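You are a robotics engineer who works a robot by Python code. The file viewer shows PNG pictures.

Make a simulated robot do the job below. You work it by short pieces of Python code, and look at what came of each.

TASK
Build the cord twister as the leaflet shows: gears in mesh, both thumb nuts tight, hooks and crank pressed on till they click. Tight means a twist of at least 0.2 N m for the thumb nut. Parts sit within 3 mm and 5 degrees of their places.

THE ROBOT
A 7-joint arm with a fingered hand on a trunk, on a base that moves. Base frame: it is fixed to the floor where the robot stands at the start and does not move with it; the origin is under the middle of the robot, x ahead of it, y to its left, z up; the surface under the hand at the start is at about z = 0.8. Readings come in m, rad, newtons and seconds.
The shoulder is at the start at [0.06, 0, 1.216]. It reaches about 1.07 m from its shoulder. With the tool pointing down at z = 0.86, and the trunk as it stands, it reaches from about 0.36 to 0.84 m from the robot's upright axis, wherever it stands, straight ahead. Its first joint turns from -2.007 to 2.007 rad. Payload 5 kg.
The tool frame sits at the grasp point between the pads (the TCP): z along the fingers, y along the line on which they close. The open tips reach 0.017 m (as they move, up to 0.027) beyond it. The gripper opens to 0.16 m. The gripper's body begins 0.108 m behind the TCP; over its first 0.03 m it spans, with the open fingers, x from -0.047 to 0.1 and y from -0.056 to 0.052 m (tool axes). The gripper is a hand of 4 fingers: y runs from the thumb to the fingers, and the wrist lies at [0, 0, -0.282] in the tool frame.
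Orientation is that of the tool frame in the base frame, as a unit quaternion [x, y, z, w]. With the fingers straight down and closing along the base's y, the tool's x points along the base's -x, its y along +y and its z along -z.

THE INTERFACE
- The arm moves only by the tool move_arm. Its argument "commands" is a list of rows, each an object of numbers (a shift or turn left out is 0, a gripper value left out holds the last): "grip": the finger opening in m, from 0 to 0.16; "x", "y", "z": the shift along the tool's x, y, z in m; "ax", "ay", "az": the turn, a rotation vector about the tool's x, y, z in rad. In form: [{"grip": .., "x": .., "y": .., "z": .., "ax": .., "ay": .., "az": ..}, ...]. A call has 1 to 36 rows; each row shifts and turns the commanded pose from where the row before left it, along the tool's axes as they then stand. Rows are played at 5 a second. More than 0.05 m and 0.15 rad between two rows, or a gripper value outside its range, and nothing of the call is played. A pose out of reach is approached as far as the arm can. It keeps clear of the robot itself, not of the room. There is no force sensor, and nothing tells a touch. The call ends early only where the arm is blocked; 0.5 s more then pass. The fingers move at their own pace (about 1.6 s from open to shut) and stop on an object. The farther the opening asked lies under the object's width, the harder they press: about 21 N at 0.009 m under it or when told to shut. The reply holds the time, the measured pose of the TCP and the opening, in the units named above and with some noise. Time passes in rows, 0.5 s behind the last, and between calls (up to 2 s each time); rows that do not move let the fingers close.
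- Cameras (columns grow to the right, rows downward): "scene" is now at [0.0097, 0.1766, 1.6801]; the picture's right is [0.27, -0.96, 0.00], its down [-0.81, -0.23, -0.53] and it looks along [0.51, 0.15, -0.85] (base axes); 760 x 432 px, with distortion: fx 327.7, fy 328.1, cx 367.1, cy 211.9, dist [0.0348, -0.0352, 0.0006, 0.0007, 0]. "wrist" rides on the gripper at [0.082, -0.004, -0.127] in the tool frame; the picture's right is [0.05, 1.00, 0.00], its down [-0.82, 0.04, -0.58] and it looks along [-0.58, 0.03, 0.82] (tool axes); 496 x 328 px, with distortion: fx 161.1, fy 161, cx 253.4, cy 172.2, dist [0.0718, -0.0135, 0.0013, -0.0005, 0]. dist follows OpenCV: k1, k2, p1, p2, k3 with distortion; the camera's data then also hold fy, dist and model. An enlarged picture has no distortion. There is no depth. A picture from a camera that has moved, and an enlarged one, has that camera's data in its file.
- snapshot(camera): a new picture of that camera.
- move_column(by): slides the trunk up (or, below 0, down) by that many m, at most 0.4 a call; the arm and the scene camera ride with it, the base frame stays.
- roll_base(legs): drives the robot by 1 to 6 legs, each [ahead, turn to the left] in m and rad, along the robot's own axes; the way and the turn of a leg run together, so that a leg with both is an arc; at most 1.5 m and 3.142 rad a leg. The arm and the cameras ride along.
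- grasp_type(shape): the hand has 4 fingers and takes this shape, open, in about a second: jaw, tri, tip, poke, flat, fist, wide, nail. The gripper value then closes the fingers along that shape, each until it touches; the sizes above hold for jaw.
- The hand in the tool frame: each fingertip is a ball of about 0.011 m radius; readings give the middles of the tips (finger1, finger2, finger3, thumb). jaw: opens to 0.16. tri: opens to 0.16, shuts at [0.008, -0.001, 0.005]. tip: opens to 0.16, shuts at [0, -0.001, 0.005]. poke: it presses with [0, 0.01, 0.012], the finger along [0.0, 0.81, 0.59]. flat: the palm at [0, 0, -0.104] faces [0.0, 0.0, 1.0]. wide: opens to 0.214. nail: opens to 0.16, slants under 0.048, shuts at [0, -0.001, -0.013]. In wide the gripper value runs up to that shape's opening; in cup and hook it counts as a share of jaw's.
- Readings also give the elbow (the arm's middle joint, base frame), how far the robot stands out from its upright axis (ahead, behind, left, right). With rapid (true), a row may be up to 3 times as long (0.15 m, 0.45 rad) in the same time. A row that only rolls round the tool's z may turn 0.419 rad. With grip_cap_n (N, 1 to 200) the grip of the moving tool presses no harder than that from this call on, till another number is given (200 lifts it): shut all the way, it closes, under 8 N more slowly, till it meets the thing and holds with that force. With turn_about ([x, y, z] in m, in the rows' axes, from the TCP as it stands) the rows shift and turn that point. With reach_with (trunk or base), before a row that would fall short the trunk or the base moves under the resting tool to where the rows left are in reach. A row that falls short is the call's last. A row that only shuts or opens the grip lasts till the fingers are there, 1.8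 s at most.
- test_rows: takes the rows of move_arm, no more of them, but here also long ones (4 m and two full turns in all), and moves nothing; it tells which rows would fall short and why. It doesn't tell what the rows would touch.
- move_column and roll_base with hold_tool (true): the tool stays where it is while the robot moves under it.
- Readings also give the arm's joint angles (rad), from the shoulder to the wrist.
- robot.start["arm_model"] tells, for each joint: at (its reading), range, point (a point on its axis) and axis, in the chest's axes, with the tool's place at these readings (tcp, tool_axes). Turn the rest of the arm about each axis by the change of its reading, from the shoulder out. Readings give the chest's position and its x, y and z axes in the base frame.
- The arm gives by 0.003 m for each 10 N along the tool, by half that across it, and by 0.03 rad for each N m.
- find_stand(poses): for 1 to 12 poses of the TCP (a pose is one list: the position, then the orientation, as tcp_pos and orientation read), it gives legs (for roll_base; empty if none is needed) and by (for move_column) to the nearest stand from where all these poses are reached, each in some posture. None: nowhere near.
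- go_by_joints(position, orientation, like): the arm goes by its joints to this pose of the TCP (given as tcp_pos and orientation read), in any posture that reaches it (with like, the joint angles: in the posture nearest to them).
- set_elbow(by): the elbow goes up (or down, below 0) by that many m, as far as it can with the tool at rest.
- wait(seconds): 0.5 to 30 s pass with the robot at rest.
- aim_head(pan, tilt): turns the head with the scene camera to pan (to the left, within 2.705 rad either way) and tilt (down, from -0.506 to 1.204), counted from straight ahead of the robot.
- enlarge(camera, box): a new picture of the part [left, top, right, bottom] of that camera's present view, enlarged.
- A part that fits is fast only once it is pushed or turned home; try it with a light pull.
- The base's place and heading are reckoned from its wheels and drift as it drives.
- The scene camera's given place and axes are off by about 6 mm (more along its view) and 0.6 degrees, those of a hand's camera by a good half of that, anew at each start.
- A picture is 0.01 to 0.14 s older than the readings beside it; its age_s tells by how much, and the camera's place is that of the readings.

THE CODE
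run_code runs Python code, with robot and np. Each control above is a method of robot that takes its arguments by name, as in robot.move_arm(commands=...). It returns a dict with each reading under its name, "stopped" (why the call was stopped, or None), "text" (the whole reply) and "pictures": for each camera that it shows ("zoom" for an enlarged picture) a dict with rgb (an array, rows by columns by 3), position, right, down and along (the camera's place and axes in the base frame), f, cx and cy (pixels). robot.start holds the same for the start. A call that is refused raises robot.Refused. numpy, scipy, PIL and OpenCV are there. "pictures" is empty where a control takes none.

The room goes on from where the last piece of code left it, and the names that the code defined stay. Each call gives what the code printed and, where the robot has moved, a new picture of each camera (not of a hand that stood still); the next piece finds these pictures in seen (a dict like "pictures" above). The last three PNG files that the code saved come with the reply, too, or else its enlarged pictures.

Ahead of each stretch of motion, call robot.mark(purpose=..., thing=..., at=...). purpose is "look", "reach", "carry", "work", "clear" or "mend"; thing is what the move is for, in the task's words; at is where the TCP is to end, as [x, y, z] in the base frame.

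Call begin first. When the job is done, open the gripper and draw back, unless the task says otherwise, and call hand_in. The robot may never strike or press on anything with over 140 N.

Request:
begin()

```text
The code runs in /workdir/runs/start0.
t: 0.0
tcp_pos: [0.4396, 0.3331, 1.1042]
orientation: [-0.001, 1.0, 0.0, 0.0]
opening: 0.1599
shape: jaw
fingertips: [[0.0301, 0.0897, 0.0064], [0.0001, 0.0896, 0.0065], [-0.0305, 0.0905, 0.0072], [-0.0005, -0.092, 0.0041]]
joint angles: [-0.41, 0.328, 0.367, 1.854, -0.454, 1.155, -1.051]
elbow: [0.1991, 0.0763, 1.5677]
trunk travel left (down, up): [-0.825, 0.165]
robot x, y, heading: [-0.0015, 0.0032, 0.004]
stands out: [0.502, 0.302, 0.435, 0.345]
chest position: [0.0009, 0.0016, 1.2153]
chest axes: [[1.0, 0.0, 0.0], [0.0, 1.0, -0.0002], [0.0, 0.0002, 1.0]]
head pan, tilt: [0.276, 1.007]
at 0 s; pictures: scene, wrist
```

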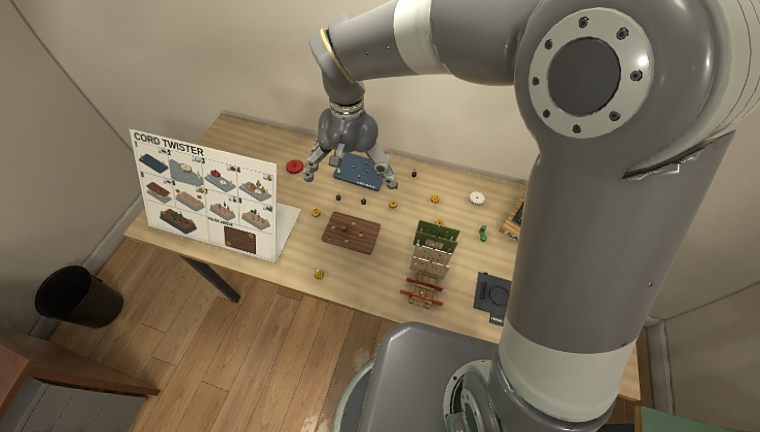

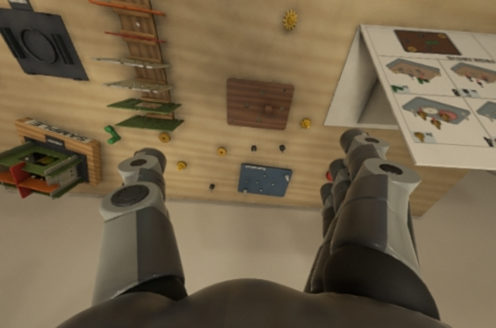

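```python
print(robot.start.keys())
print(robot.start['arm_model'])
r=robot.enlarge(camera='scene', box=[120,120,300,270])
print(r.keys()); 
z=r['pictures']['zoom']; print({k:(v if k!='rgb' else v.shape) for k,v in z.items()})
from PIL import Image
Image.fromarray(z['rgb']).save('a.png')
r=robot.enlarge(camera='scene', box=[275,140,425,290])
Image.fromarray(r['pictures']['zoom']['rgb']).save('b.png')
r=robot.enlarge(camera='scene', box=[385,160,535,320])
Image.fromarray(r['pictures']['zoom']['rgb']).save('c.png')
```

```text
dict_keys(['stopped', 'text', 't', 'tcp_pos', 'orientation', 'opening', 'shape', 'fingertips', 'joint angles', 'elbow', 'trunk travel left (down, up)', 'robot x, y, heading', 'stands out', 'chest position', 'chest axes', 'head pan, tilt', 'pictures', 'arm_model'])
{'at': [-0.40945, 0.32795, 0.36722, 1.85302, -0.45448, 1.15576, -1.05016], 'range': [[-1.95477, 1.95477], [-0.31416, 2.70526], [-2.56563, 2.56563], [0.03491, 2.56563], [-2.86234, 2.86234], [-2.86234, 2.86234], [-3.00197, 3.00197]], 'point': [[0.06, -0.0002, -0.0999], [0.06, -0.0002, 0.0001], [0.0942, 0.0147, 0.1099], [0.2007, 0.0763, 0.3545], [0.2895, 0.1665, 0.3176], [0.439, 0.3318, 0.17], [0.439, 0.3318, 0.1]], 'axis': [[0.0, 0.0002, -1.0], [-0.3981, 0.9173, 0.0001], [0.2954, 0.1281, 0.9467], [-0.6834, 0.7209, 0.1157], [0.5589, 0.6185, -0.5523], [-0.4307, 0.7514, -0.5], [0.0001, 0.0003, -1.0]], 'slides': [False, False, False, False, False, False, False], 'tcp': [0.439, 0.3319, -0.1117], 'tool_axes': [[-1.0, -0.0001, -0.0001], [-0.0001, 1.0, 0.0003], [0.0001, 0.0003, -1.0]]}
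dict_keys(['stopped', 'text', '2.90 times; it has an f, cx and cy of its own', 'pictures'])
{'position': array([0.0097, 0.1766, 1.6801]), 'right': array([ 2.73e-01, -9.62e-01,  1.00e-04]), 'down': array([-0.8131, -0.2308, -0.5344]), 'along': array([ 0.5141,  0.1457, -0.8452]), 'f': 951.9, 'cx': 834.0, 'cy': 265.9, 'age_s': 0.027, 'rgb': (434, 760, 3)}
at 0 s; pictures: a.png, b.png, c.png
```

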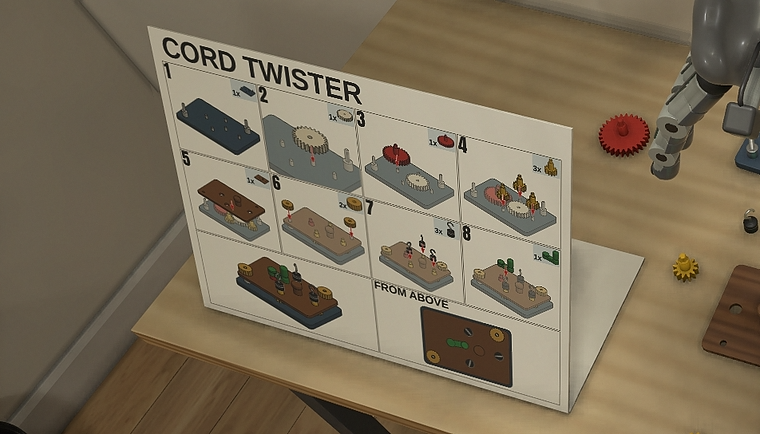

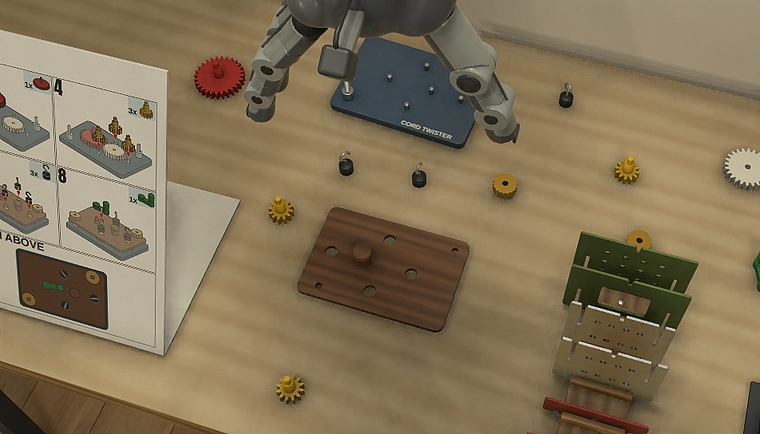

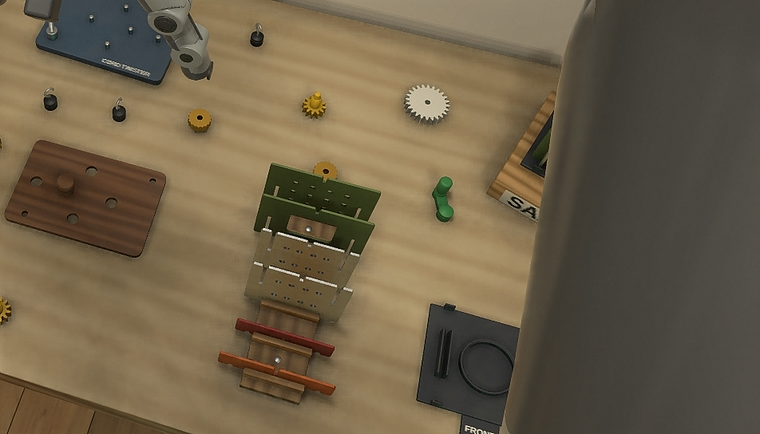

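```python
import cv2
def zoom(box,cam='scene',name=None,up=1):
    r=robot.enlarge(camera=cam, box=[int(b) for b in box]); z=r['pictures']['zoom']
    if name:
        im=Image.fromarray(z['rgb'])
        if up!=1: im=im.resize((int(im.width*up),int(im.height*up)),Image.LANCZOS)
        im.save(name)
    return z
zoom([128,140,208,190],name='a.png',up=1.8)
zoom([200,155,285,210],name='b.png',up=1.8)
zoom([138,172,213,240],name='c.png',up=1.8)
```

```text
at 0 s; pictures: a.png, b.png, c.png
```

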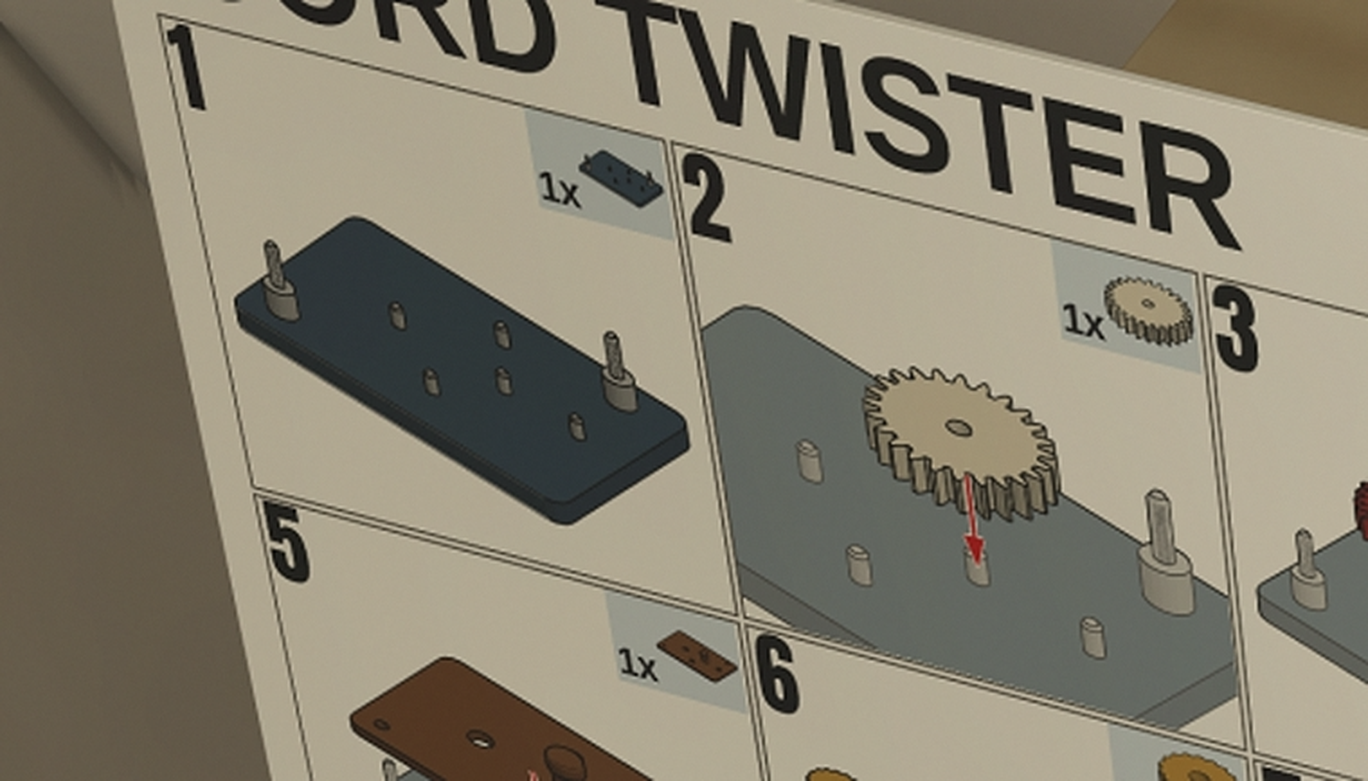

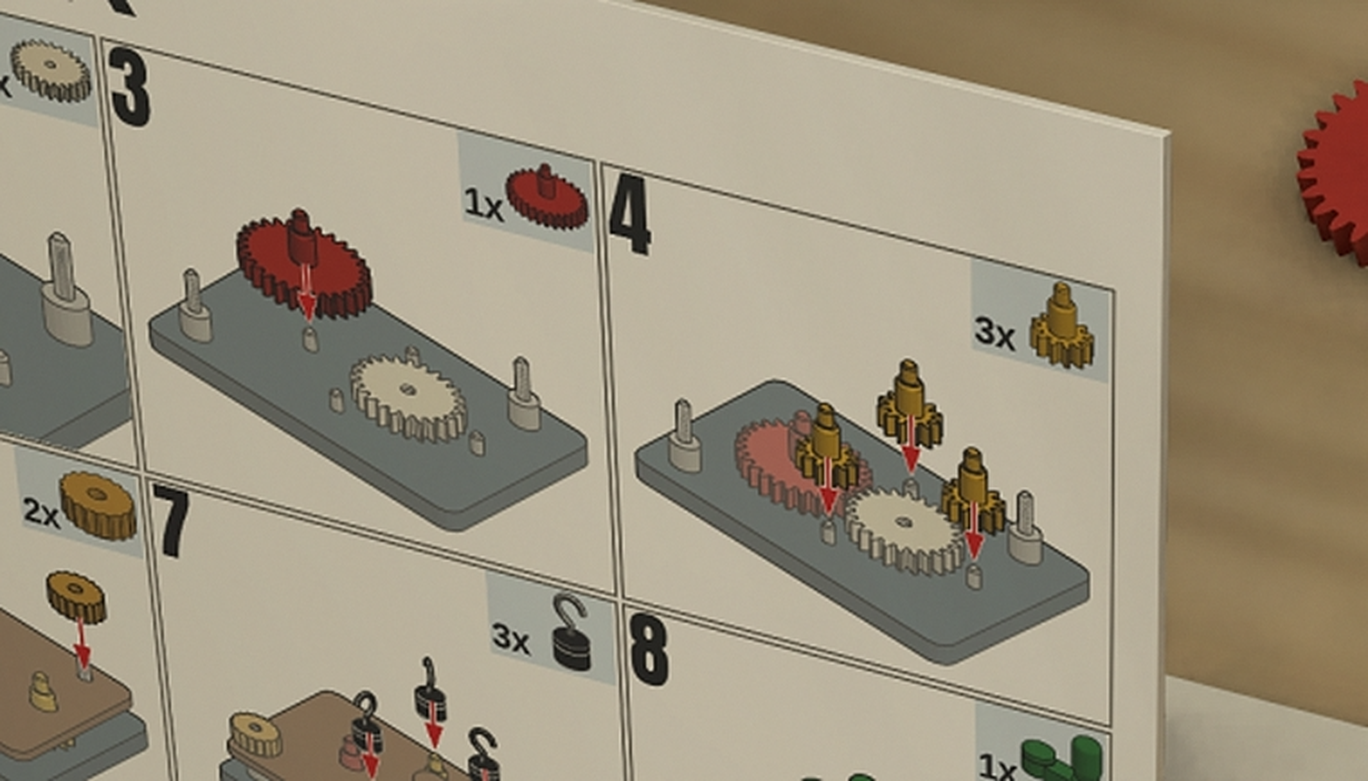

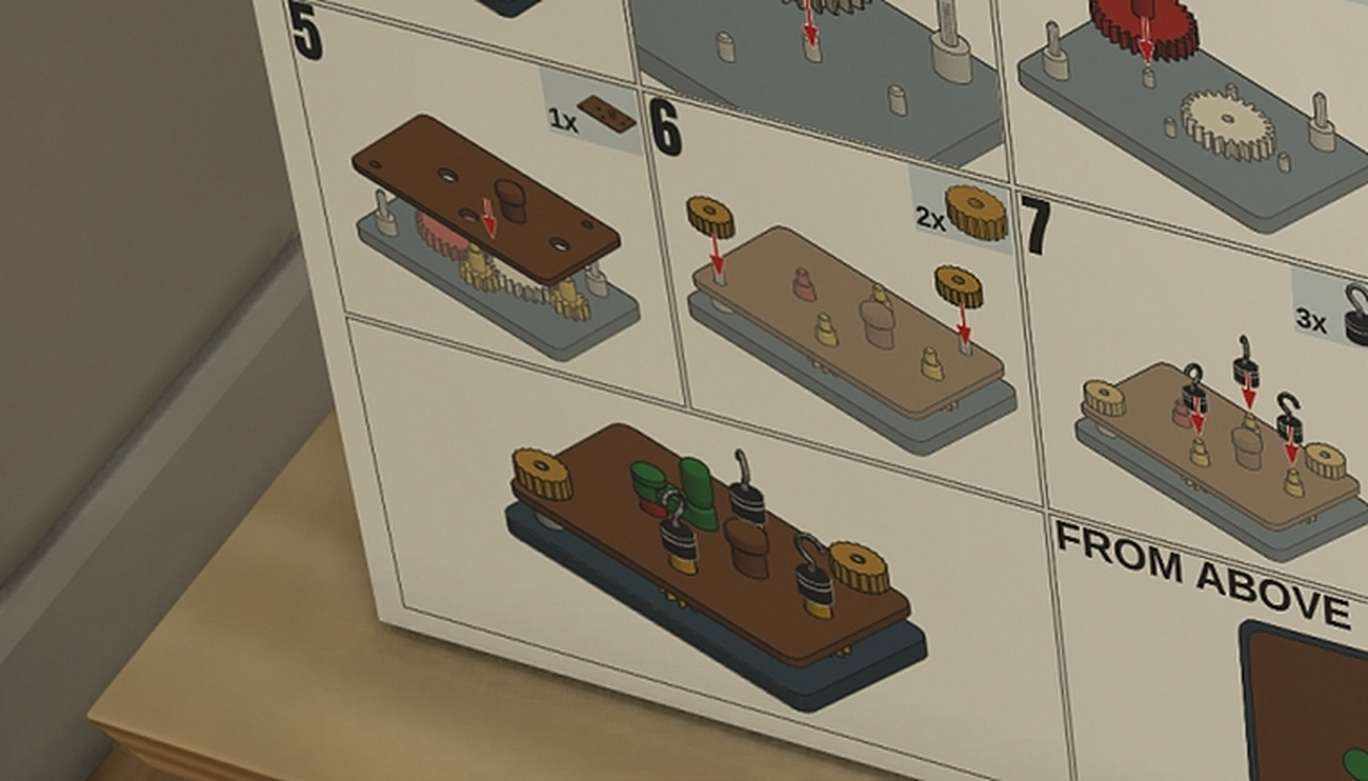

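```python
zoom([203,190,283,232],name='a.png',up=1.8)
zoom([203,215,283,260],name='b.png',up=1.8)
zoom([145,200,215,240],name='c.png',up=1.8)
```

```text
at 0 s; pictures: a.png, b.png, c.png
```

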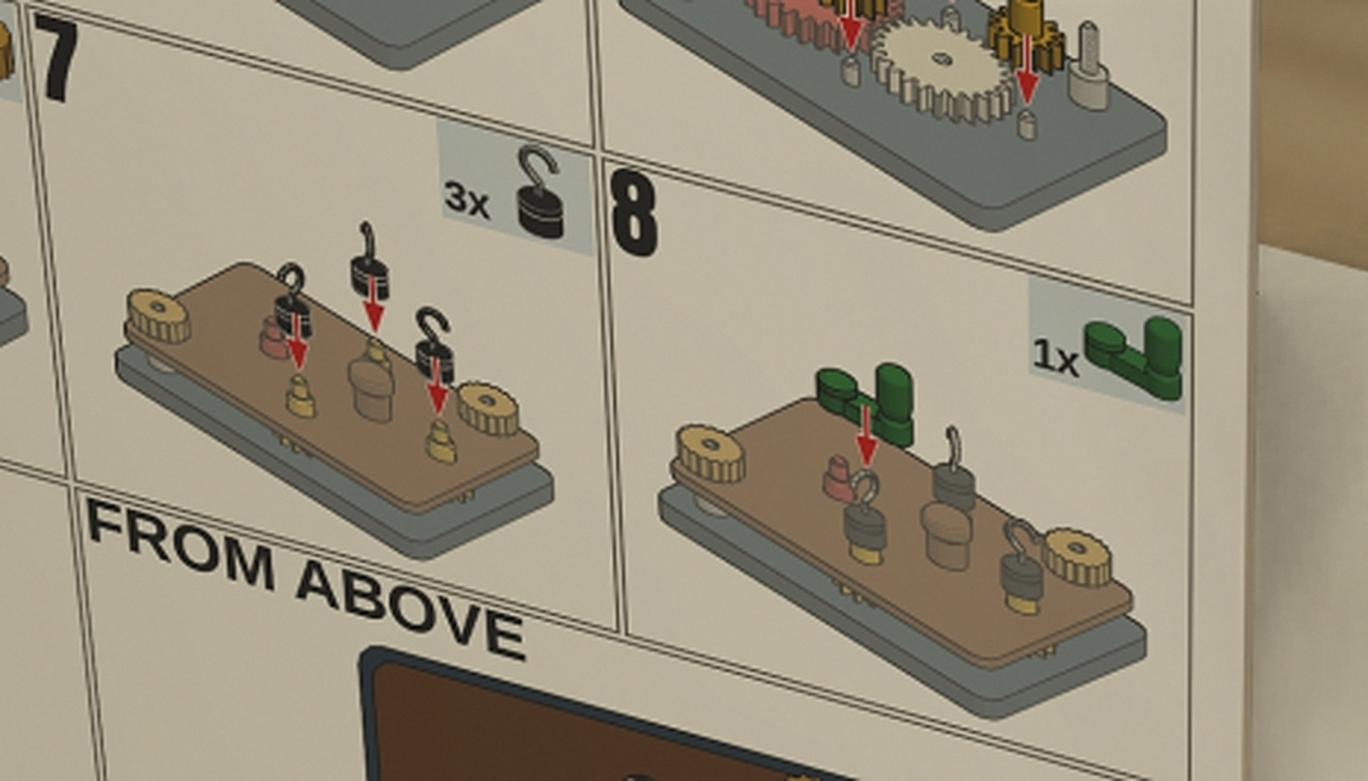

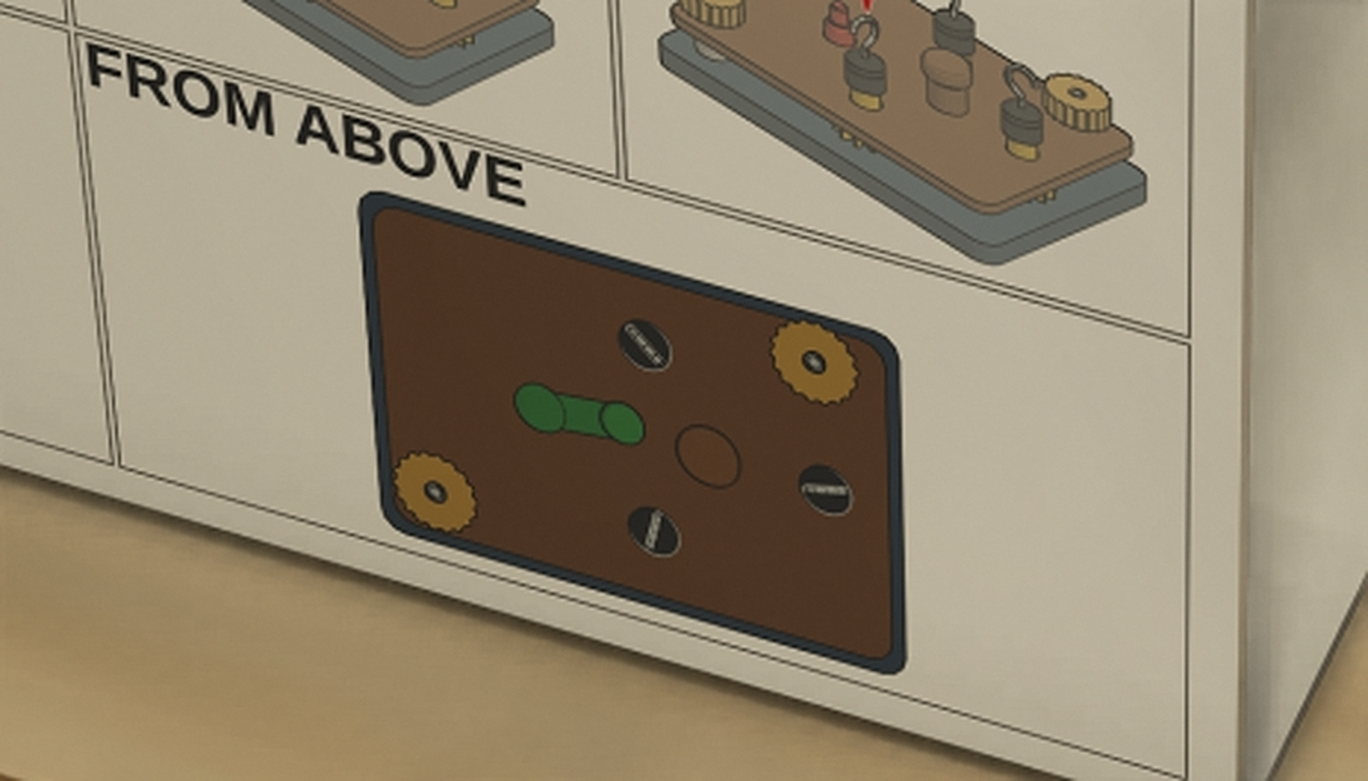

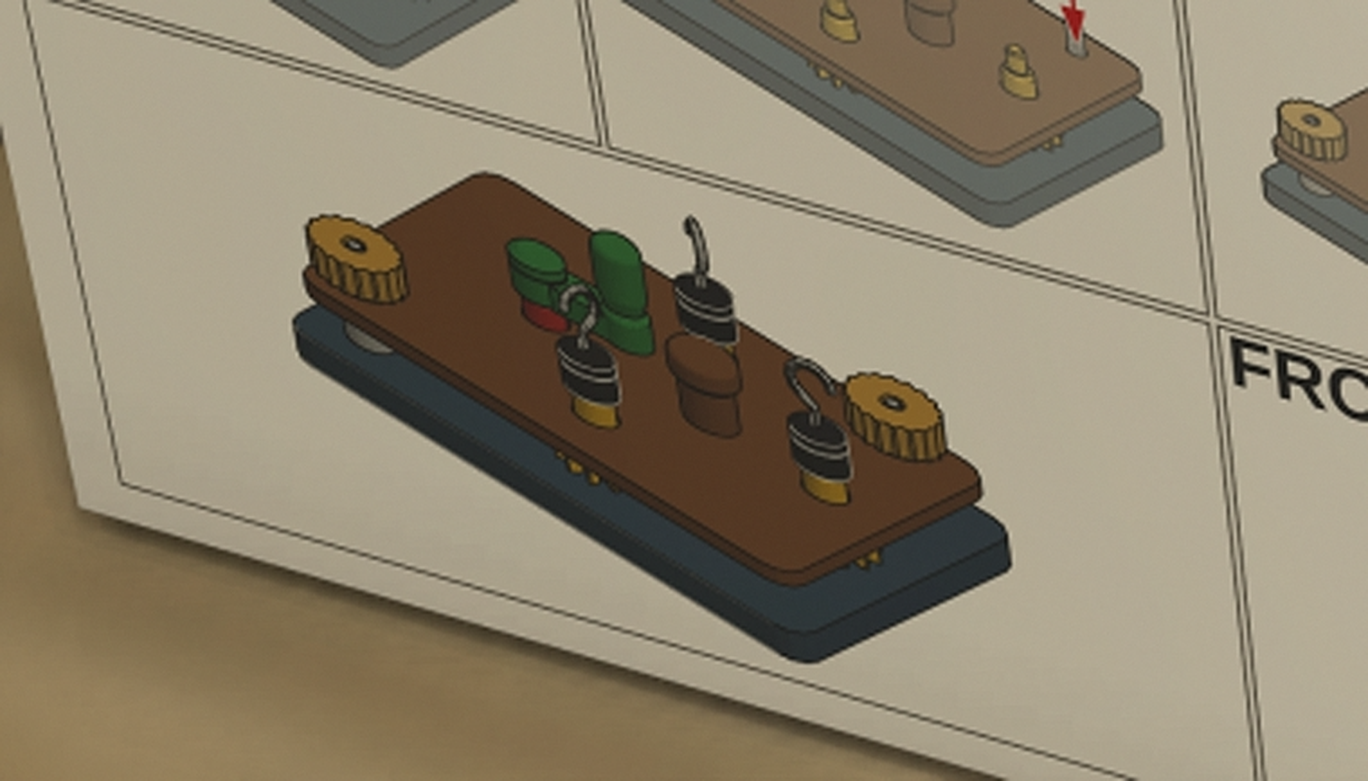

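```python
S0={}
S0['base']=zoom([320,140,400,205],name='a.png',up=1.8)
S0['plate']=zoom([305,195,400,262],name='b.png',up=1.8)
S0['right']=zoom([405,165,505,245],name='c.png',up=1.8)
for k,z in S0.items(): print(k,z['f'],z['cx'],z['cy'],z['rgb'].shape)
```

```text
base 2192.6 427.2 480.2 (434, 760, 3)
plate 2128.7 474.5 109.8 (434, 760, 3)
right 1783.9 -96.2 254.4 (434, 760, 3)
at 0 s; pictures: a.png, b.png, c.png
```

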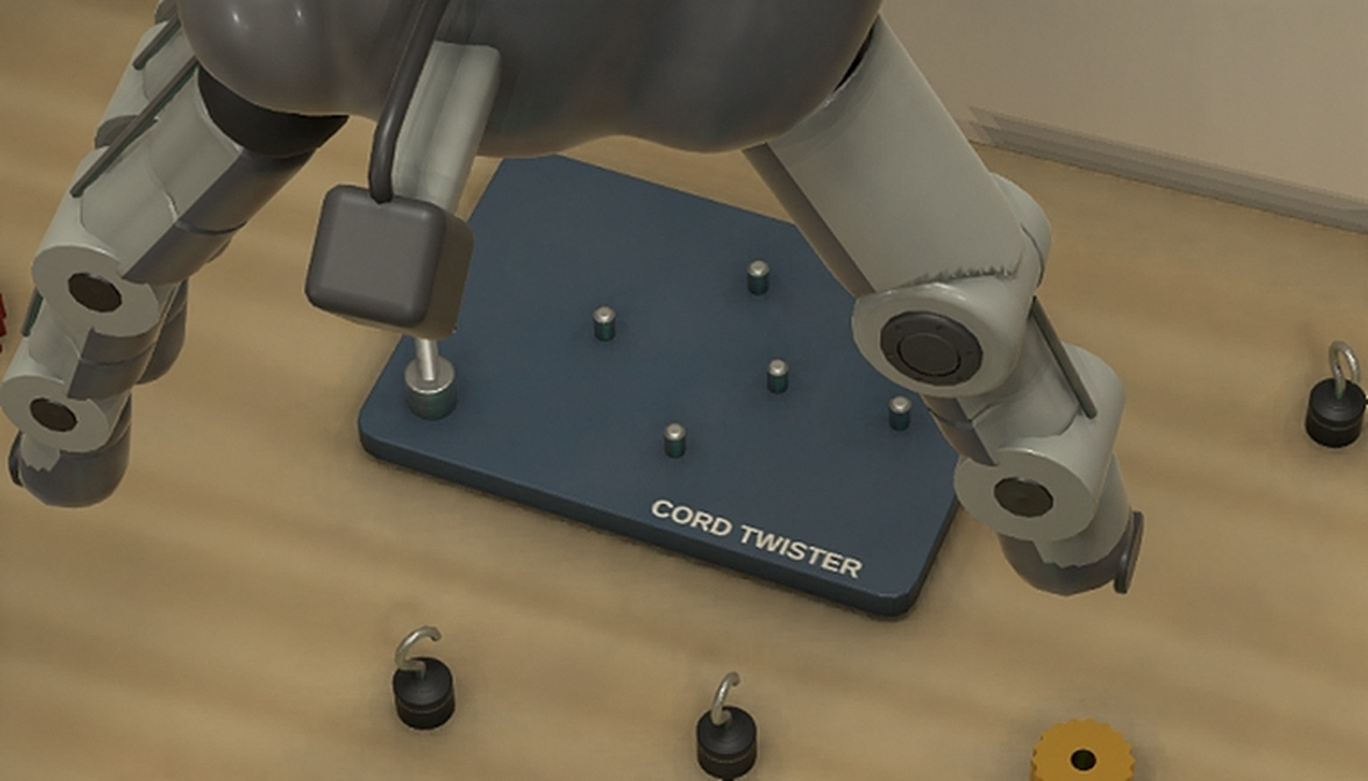

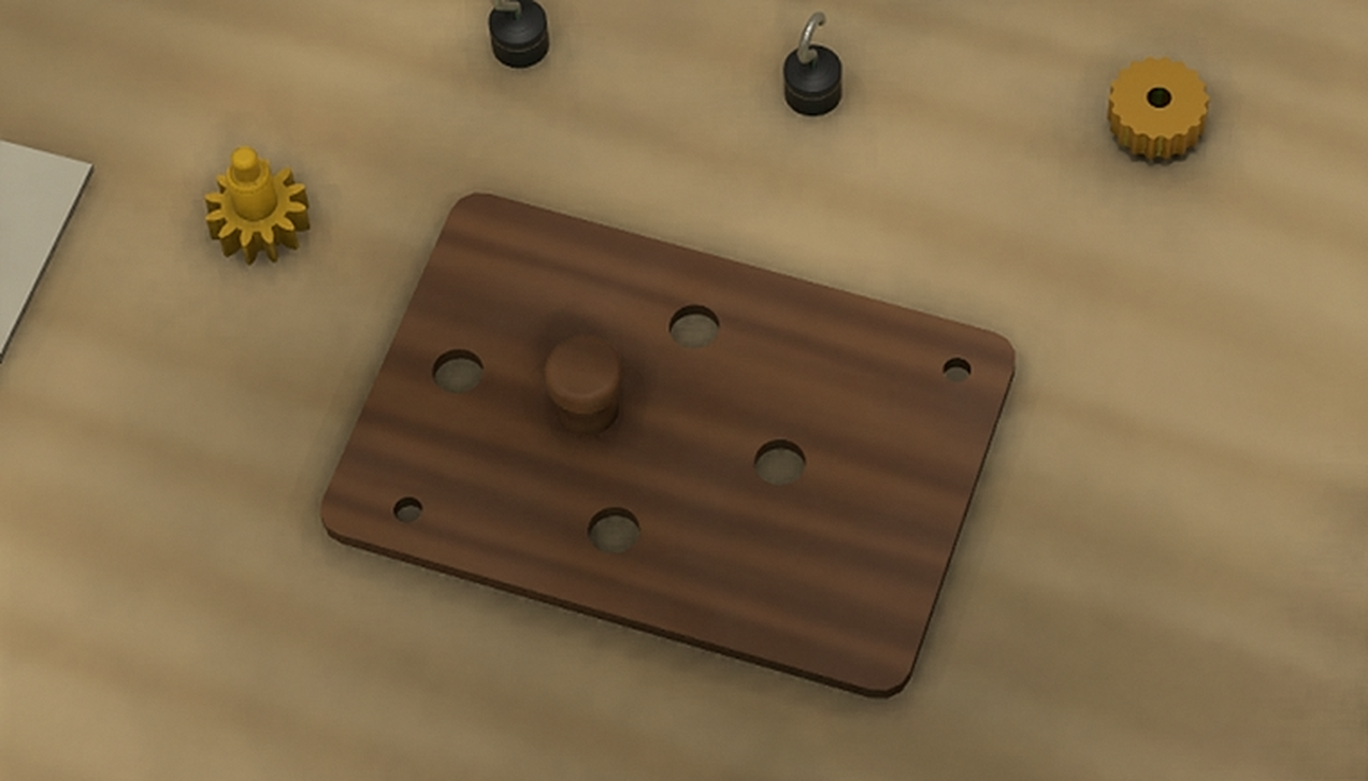

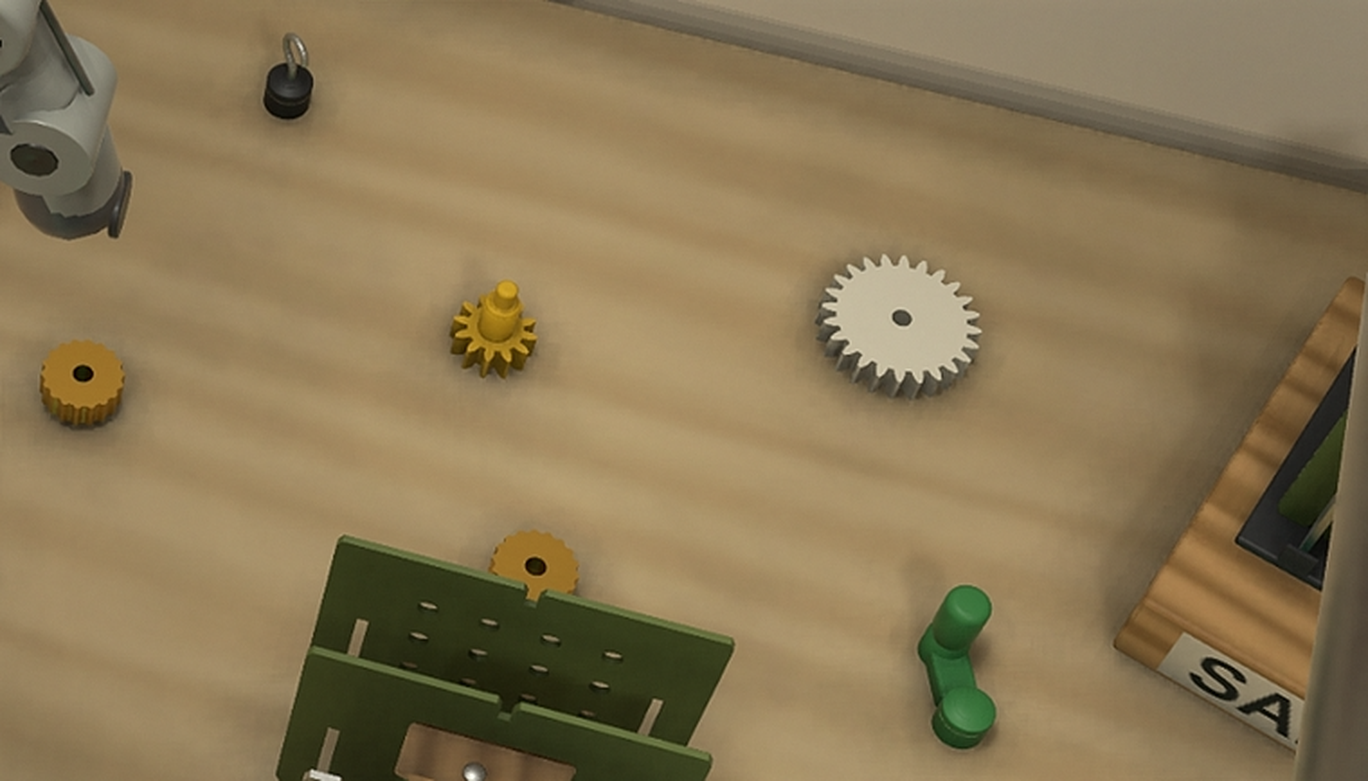

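```python
W0={}
W0['base']=zoom([220,135,310,205],cam='wrist',name='a.png',up=2.2)
W0['plate']=zoom([215,65,320,140],cam='wrist',name='b.png',up=2.2)
W0['right']=zoom([95,110,235,200],cam='wrist',name='c.png',up=2.2)
for k,z in W0.items(): print(k,z['f'],z['cx'],z['cy'],z['rgb'].shape,z['position'],z['right'],z['down'],z['along'])
```

```text
base 748.1 194.7 172.3 (324, 496, 3) [0.3573 0.3273 1.2317] [-5.230e-02  9.987e-01  1.000e-04] [0.8158 0.0427 0.5769] [ 0.576   0.0302 -0.8169]
plate 718.2 186.5 466.1 (324, 496, 3) [0.3573 0.3273 1.2317] [-5.230e-02  9.987e-01  1.000e-04] [0.8158 0.0427 0.5769] [ 0.576   0.0302 -0.8169]
right 584.5 553.5 223.6 (324, 496, 3) [0.3573 0.3273 1.2317] [-5.230e-02  9.987e-01  1.000e-04] [0.8158 0.0427 0.5769] [ 0.576   0.0302 -0.8169]
at 0 s; pictures: a.png, b.png, c.png
```

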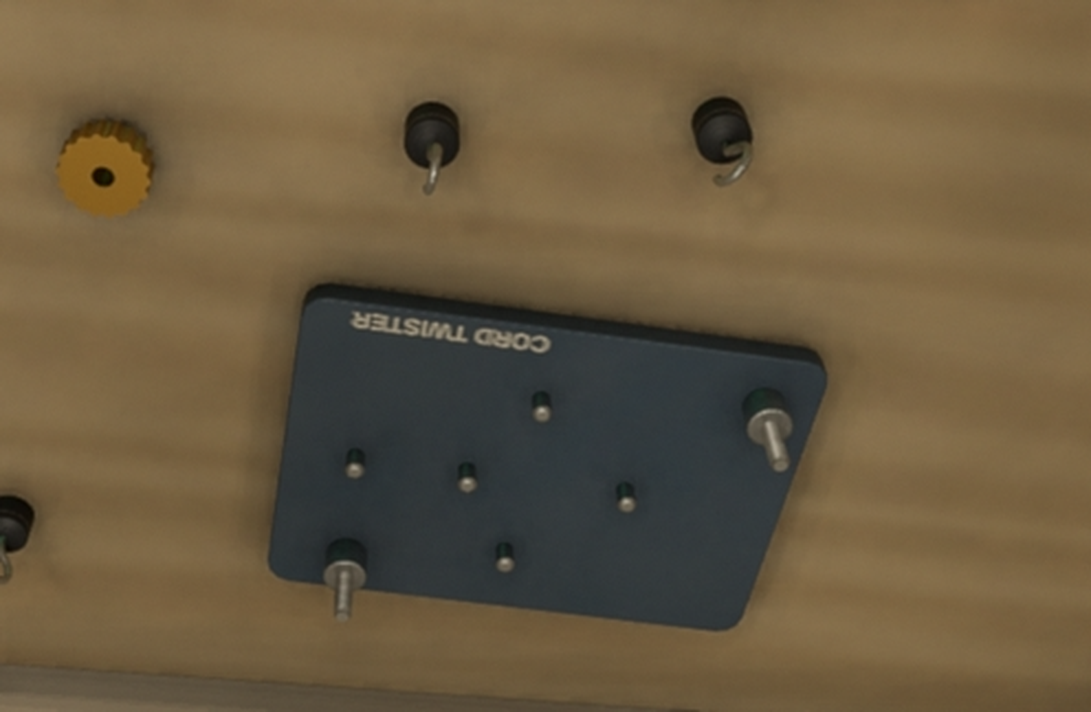

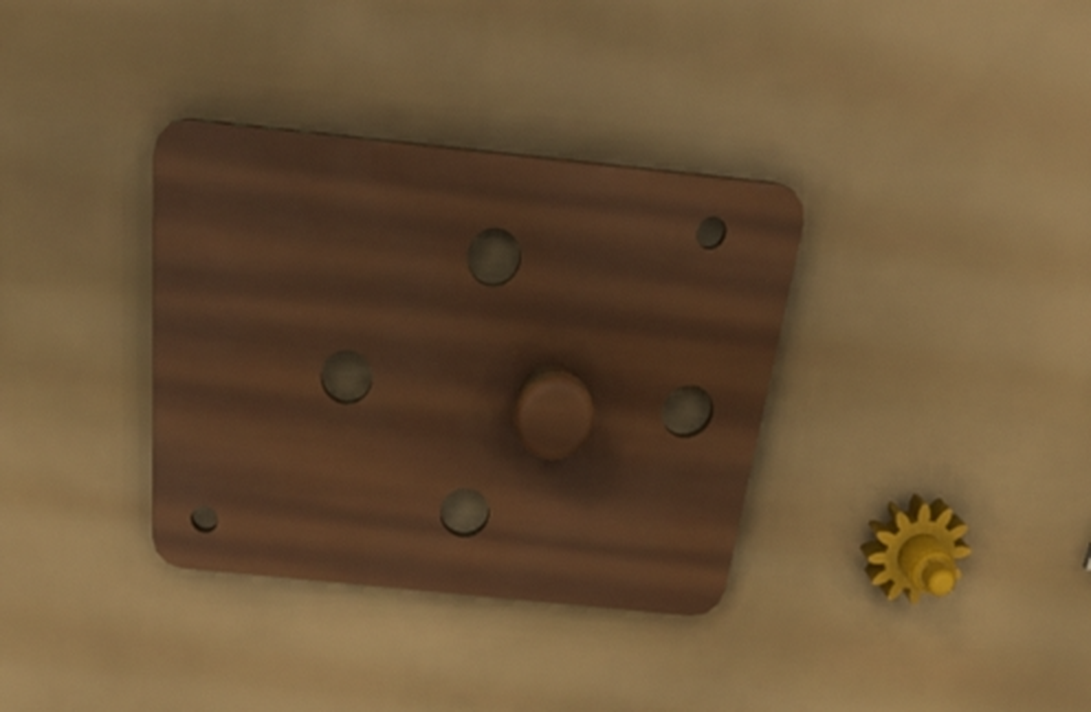

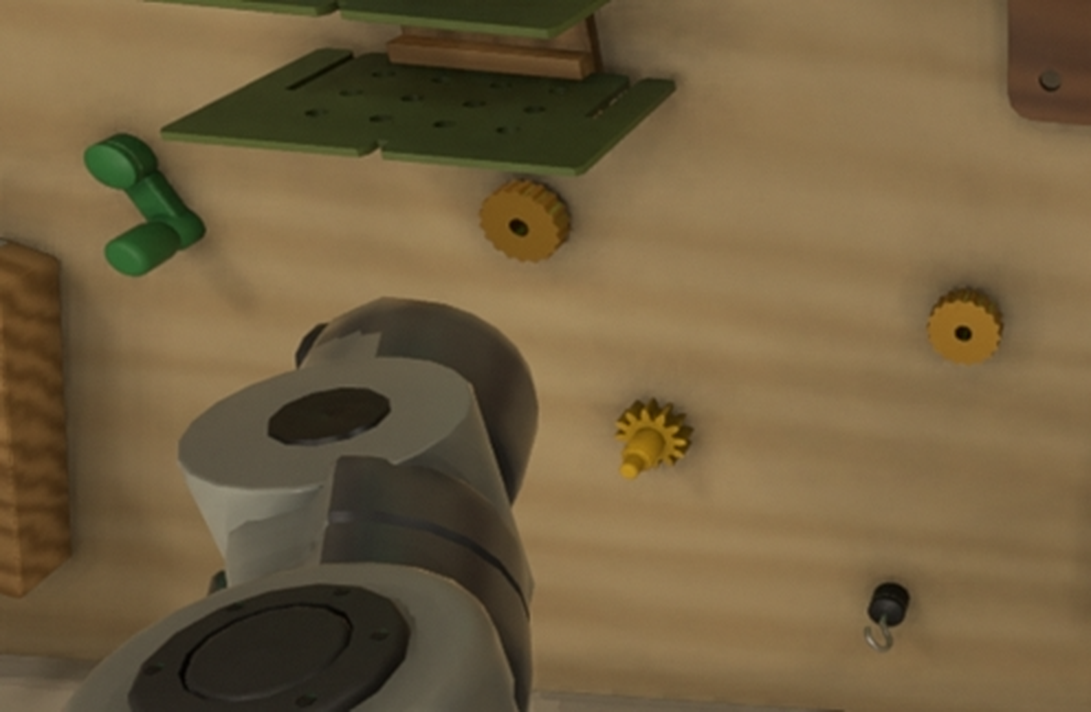

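```python
for i in range(4):
    r=robot.snapshot(camera='wrist')
    p=r['pictures']['wrist']
    print(r.keys(), r['text'])
    print({k:(v if k!='rgb' else v.shape) for k,v in p.items()})
r=robot.snapshot(camera='scene')
p=r['pictures']['scene']
print({k:(v if k!='rgb' else v.shape) for k,v in p.items()})
print(robot.start['text'])
import os; print(os.getcwd(), os.listdir('.'))
print([m for m in dir(robot) if not m.startswith('_')])
```

```text
dict_keys(['stopped', 'text', 'taken', 'pictures']) taken
{'position': array([0.3573, 0.3273, 1.2317]), 'right': array([-5.230e-02,  9.987e-01,  1.000e-04]), 'down': array([0.8158, 0.0427, 0.5769]), 'along': array([ 0.576 ,  0.0302, -0.8169]), 'f': 161.1, 'cx': 253.4, 'cy': 172.2, 'fy': 161.0, 'dist': array([ 0.0718, -0.0135,  0.0013, -0.0005,  0.    ]), 'model': 'radial', 'age_s': 0.029, 'rgb': (328, 496, 3)}
dict_keys(['stopped', 'text', 'taken', 'pictures']) taken
{'position': array([0.3573, 0.3273, 1.2317]), 'right': array([-5.230e-02,  9.987e-01,  1.000e-04]), 'down': array([0.8158, 0.0427, 0.5769]), 'along': array([ 0.576 ,  0.0302, -0.8169]), 'f': 161.1, 'cx': 253.4, 'cy': 172.2, 'fy': 161.0, 'dist': array([ 0.0718, -0.0135,  0.0013, -0.0005,  0.    ]), 'model': 'radial', 'age_s': 0.029, 'rgb': (328, 496, 3)}
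dict_keys(['stopped', 'text', 'taken', 'pictures']) taken
{'position': array([0.3573, 0.3273, 1.2317]), 'right': array([-5.230e-02,  9.987e-01,  1.000e-04]), 'down': array([0.8158, 0.0427, 0.5769]), 'along': array([ 0.576 ,  0.0302, -0.8169]), 'f': 161.1, 'cx': 253.4, 'cy': 172.2, 'fy': 161.0, 'dist': array([ 0.0718, -0.0135,  0.0013, -0.0005,  0.    ]), 'model': 'radial', 'age_s': 0.029, 'rgb': (328, 496, 3)}
dict_keys(['stopped', 'text', 'taken', 'pictures']) taken
{'position': array([0.3573, 0.3273, 1.2317]), 'right': array([-5.230e-02,  9.987e-01,  1.000e-04]), 'down': array([0.8158, 0.0427, 0.5769]), 'along': array([ 0.576 ,  0.0302, -0.8169]), 'f': 161.1, 'cx': 253.4, 'cy': 172.2, 'fy': 161.0, 'dist': array([ 0.0718, -0.0135,  0.0013, -0.0005,  0.    ]), 'model': 'radial', 'age_s': 0.029, 'rgb': (328, 496, 3)}
{'position': array([0.0097, 0.1766, 1.6801]), 'right': array([ 2.73e-01, -9.62e-01,  1.00e-04]), 'down': array([-0.8131, -0.2308, -0.5344]), 'along': array([ 0.5141,  0.1457, -0.8452]), 'f': 327.7, 'cx': 367.1, 'cy': 211.9, 'fy': 328.1, 'dist': array([ 0.0348, -0.0352,  0.0006,  0.0007,  0.    ]), 'model': 'radial', 'age_s': 0.027, 'rgb': (432, 760, 3)}
t: 0.0
tcp_pos: [0.4396, 0.3331, 1.1042]
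orientation: [-0.001, 1.0, 0.0, 0.0]
opening: 0.1599
shape: jaw
fingertips: [[0.0301, 0.0897, 0.0064], [0.0001, 0.0896, 0.0065], [-0.0305, 0.0905, 0.0072], [-0.0005, -0.092, 0.0041]]
joint angles: [-0.41, 0.328, 0.367, 1.854, -0.454, 1.155, -1.051]
elbow: [0.1991, 0.0763, 1.5677]
trunk travel left (down, up): [-0.825, 0.165]
robot x, y, heading: [-0.0015, 0.0032, 0.004]
stands out: [0.502, 0.302, 0.435, 0.345]
chest position: [0.0009, 0.0016, 1.2153]
chest axes: [[1.0, 0.0, 0.0], [0.0, 1.0, -0.0002], [0.0, 0.0002, 1.0]]
head pan, tilt: [0.276, 1.007]
/workdir/runs/start0 ['now.json', '.link', '.new', 'a.png', '.mark', 'c.png', '.shown', 'printed.txt', 'pics', 'b.png']
['Refused', 'start']
at 0 s; pictures: none, as the robot has not moved
```

```python
from scipy.spatial.transform import Rotation as Rot
from scipy.optimize import least_squares
np.set_printoptions(precision=4,suppress=True,linewidth=160)
def camR(p):
    M=np.array([p['right'],p['down'],p['along']]).T
    U,_,Vt=np.linalg.svd(M); return U@Vt
def ray(p,uv):
    u,v=uv
    if 'dist' in p:
        K=np.array([[p['f'],0,p['cx']],[0,p['fy'],p['cy']],[0,0,1]])
        x,y=cv2.undistortPoints(np.array([[[u,v]]],float),K,np.array(p['dist']))[0,0]
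    else:
        x,y=(u-p['cx'])/p['f'],(v-p['cy'])/p['f']
    d=camR(p)@np.array([x,y,1.]); return np.array(p['position']),d/np.linalg.norm(d)
def proj(p,X):
    X=np.atleast_2d(X); c=(X-np.array(p['position']))@camR(p)
    x,y=c[:,0]/c[:,2],c[:,1]/c[:,2]
    if 'dist' in p:
        k1,k2,p1,p2,k3=p['dist']; r2=x*x+y*y; k=1+k1*r2+k2*r2*r2+k3*r2**3
        x,y=x*k+2*p1*x*y+p2*(r2+2*x*x), y*k+p1*(r2+2*y*y)+2*p2*x*y
    return np.stack([x*p['f']+p['cx'],y*p.get('fy',p['f'])+p['cy']],1)
def onz(p,uv,z):
    o,d=ray(p,uv); return o+d*(z-o[2])/d[2]
def tri(obs):
    A=np.zeros((3,3));b=np.zeros(3);rs=[ray(p,uv) for p,uv in obs]
    for o,d in rs:
        M=np.eye(3)-np.outer(d,d);A+=M;b+=M@o
    X=np.linalg.solve(A,b)
    return X,[round(float(np.linalg.norm(np.cross(X-o,d)))*1000,2) for o,d in rs]
def U(uv,up): return ((uv[0]+0.5)/up-0.5,(uv[1]+0.5)/up-0.5)
pairs={
 'pinR':(('base',(604,315)),('base',(627,503))),
 'pinC':(('base',(778,367)),('base',(467,483))),
 'pinFar':(('base',(758,268)),('base',(505,563))),
 'pinNear':(('base',(675,432)),('base',(542,412))),
 'pinEnd':(('base',(900,404)),('base',(354,468))),
 'nut1':(('plate',(1159,97)),('base',(103,176))),
 'h_end':(('plate',(458,371)),('plate',(688,411))),
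 'h_far':(('plate',(694,326)),('plate',(465,512))),
 'h_near':(('plate',(614,530)),('plate',(494,256))),
 'h_red':(('plate',(780,461)),('plate',(347,377))),
 'h_s1':(('plate',(408,509)),('plate',(711,232))),
 'h_s2':(('plate',(957,369)),('plate',(204,519))),
 'knob':(('plate',(582,368)),('plate',(556,422))),
 'pinion1top':(('plate',(244,157)),('plate',(940,582))),
 'pinion2top':(('right',(507,289)),('right',(629,470))),
 'nut2':(('right',(536,566)),('right',(519,227))),
 'crankhub':(('right',(966,710)),('right',(108,163))),
 'crankknob':(('right',(968,603)),('right',(128,255))),
}
for k,((a,ua),(b,ub)) in pairs.items():
    print(k,*tri([(S0[a],U(ua,1.8)),(W0[b],U(ub,2.2))]))
```

```text
pinR [0.6027 0.387  0.9344] [2.3, 2.3]
pinC [0.6356 0.3521 0.8881] [2.1, 2.1]
pinFar [0.666  0.3656 0.8867] [3.23, 3.23]
pinNear [0.5956 0.3674 0.9067] [0.69, 0.69]
pinEnd [0.6434 0.3214 0.8739] [2.22, 2.22]
nut1 [0.5679 0.2523 0.8469] [0.34, 0.34]
h_end [0.4547 0.4053 0.8205] [3.62, 3.62]
h_far [0.4786 0.3497 0.8319] [2.72, 2.72]
h_near [0.4216 0.3531 0.8219] [2.98, 2.98]
h_red [0.4492 0.3185 0.8273] [2.27, 2.27]
h_s1 [0.415  0.4053 0.8166] [3.67, 3.67]
h_s2 [0.4842 0.2828 0.8322] [1.42, 1.42]
knob [0.4529 0.3699 0.8432] [3.43, 3.43]
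pinion1top [0.4913 0.4751 0.835 ] [4.66, 4.66]
pinion2top [0.6281 0.1306 0.8539] [2.64, 2.64]
nut2 [0.5447 0.1042 0.8331] [1.65, 1.65]
crankhub [ 0.5326 -0.0276  0.8277] [2.59, 2.59]
crankknob [ 0.5579 -0.0207  0.8445] [3.39, 3.39]
at 0 s; pictures: none, as the robot has not moved
```

```python
H={'pinR':.822,'pinC':.822,'pinFar':.822,'pinNear':.822,'pinEnd':.822,'nut1':.815,'h_end':.803,'h_far':.803,'h_near':.803,'h_red':.803,'h_s1':.803,'h_s2':.803,'knob':.83,'pinion1top':.84,'pinion2top':.84,'nut2':.815,'crankhub':.82,'crankknob':.84}
for k,((a,ua),(b,ub)) in pairs.items():
    print(k,onz(S0[a],U(ua,1.8),H[k]),onz(W0[b],U(ub,2.2),H[k]))
print('white',onz(S0['right'],U((902,318),1.8),.812), onz(S0['right'],U((981,330),1.8),.812), onz(S0['right'],U((822,305),1.8),.812))
sc=robot.start['pictures']['scene']
for n,uv in dict(red=(294,167),pin3=(319,274),hook1=(338,198),hook2=(364,204),hook3=(414,175),tFL=(222,113),tNL=(124,236),tNR=(640,398),tFR=(527,181),leafA=(301,208),leafB=(275,263),leafC=(149,227)).items():
    print(n,onz(sc,uv,0.8))
S0['red']=zoom([270,145,330,190],name='a.png',up=1.5)
S0['p3']=zoom([290,250,350,295],name='b.png',up=1.5)
S0['rack']=zoom([380,205,500,320],name='c.png',up=1.8)
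```

```text
pinR [0.6954 0.4195 0.822 ] [0.6914 0.4086 0.822 ]
pinC [0.6907 0.3672 0.822 ] [0.6859 0.3567 0.822 ]
pinFar [0.724  0.3825 0.822 ] [0.719  0.3715 0.822 ]
pinNear [0.6607 0.3883 0.822 ] [0.6566 0.378  0.822 ]
pinEnd [0.6872 0.331  0.822 ] [0.6817 0.3205 0.822 ]
nut1 [0.5897 0.2551 0.815 ] [0.585  0.2462 0.815 ]
h_end [0.4629 0.4136 0.803 ] [0.4599 0.405  0.803 ]
h_far [0.493  0.3578 0.803 ] [0.4891 0.3489 0.803 ]
h_near [0.4293 0.3597 0.803 ] [0.4259 0.3515 0.803 ]
h_red [0.4602 0.3244 0.803 ] [0.4562 0.316  0.803 ]
h_s1 [0.4206 0.4126 0.803 ] [0.4178 0.4042 0.803 ]
h_s2 [0.4993 0.2873 0.803 ] [0.4947 0.2784 0.803 ]
knob [0.4584 0.3761 0.83  ] [0.4577 0.3682 0.83  ]
pinion1top [0.4894 0.4783 0.84  ] [0.489  0.4684 0.84  ]
pinion2top [0.6419 0.1296 0.84  ] [0.6347 0.1245 0.84  ]
nut2 [0.5581 0.1021 0.815 ] [0.5514 0.0951 0.815 ]
crankhub [ 0.5403 -0.0304  0.82  ] [ 0.5332 -0.0324  0.82  ]
crankknob [ 0.5649 -0.0229  0.84  ] [ 0.5565 -0.0224  0.84  ]
white [0.6868 0.0011 0.812 ] [ 0.689  -0.0243  0.812 ] [0.6849 0.027  0.812 ]
red [0.653  0.6229 0.8   ]
pin3 [0.3079 0.4028 0.8   ]
hook1 [0.5707 0.4344 0.8   ]
hook2 [0.5713 0.3462 0.8   ]
hook3 [0.7321 0.2149 0.8   ]
tFL [0.8289 0.9969 0.8   ]
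tNL [0.2626 1.0105 0.8   ]
tNR [ 0.225  -0.4251  0.8   ]
tFR [ 0.8095 -0.154   0.8   ]
leafA [0.5015 0.5358 0.8   ]
leafB [0.305  0.5365 0.8   ]
leafC [0.3101 0.9569 0.8   ]
at 0 s; pictures: a.png, b.png, c.png
```

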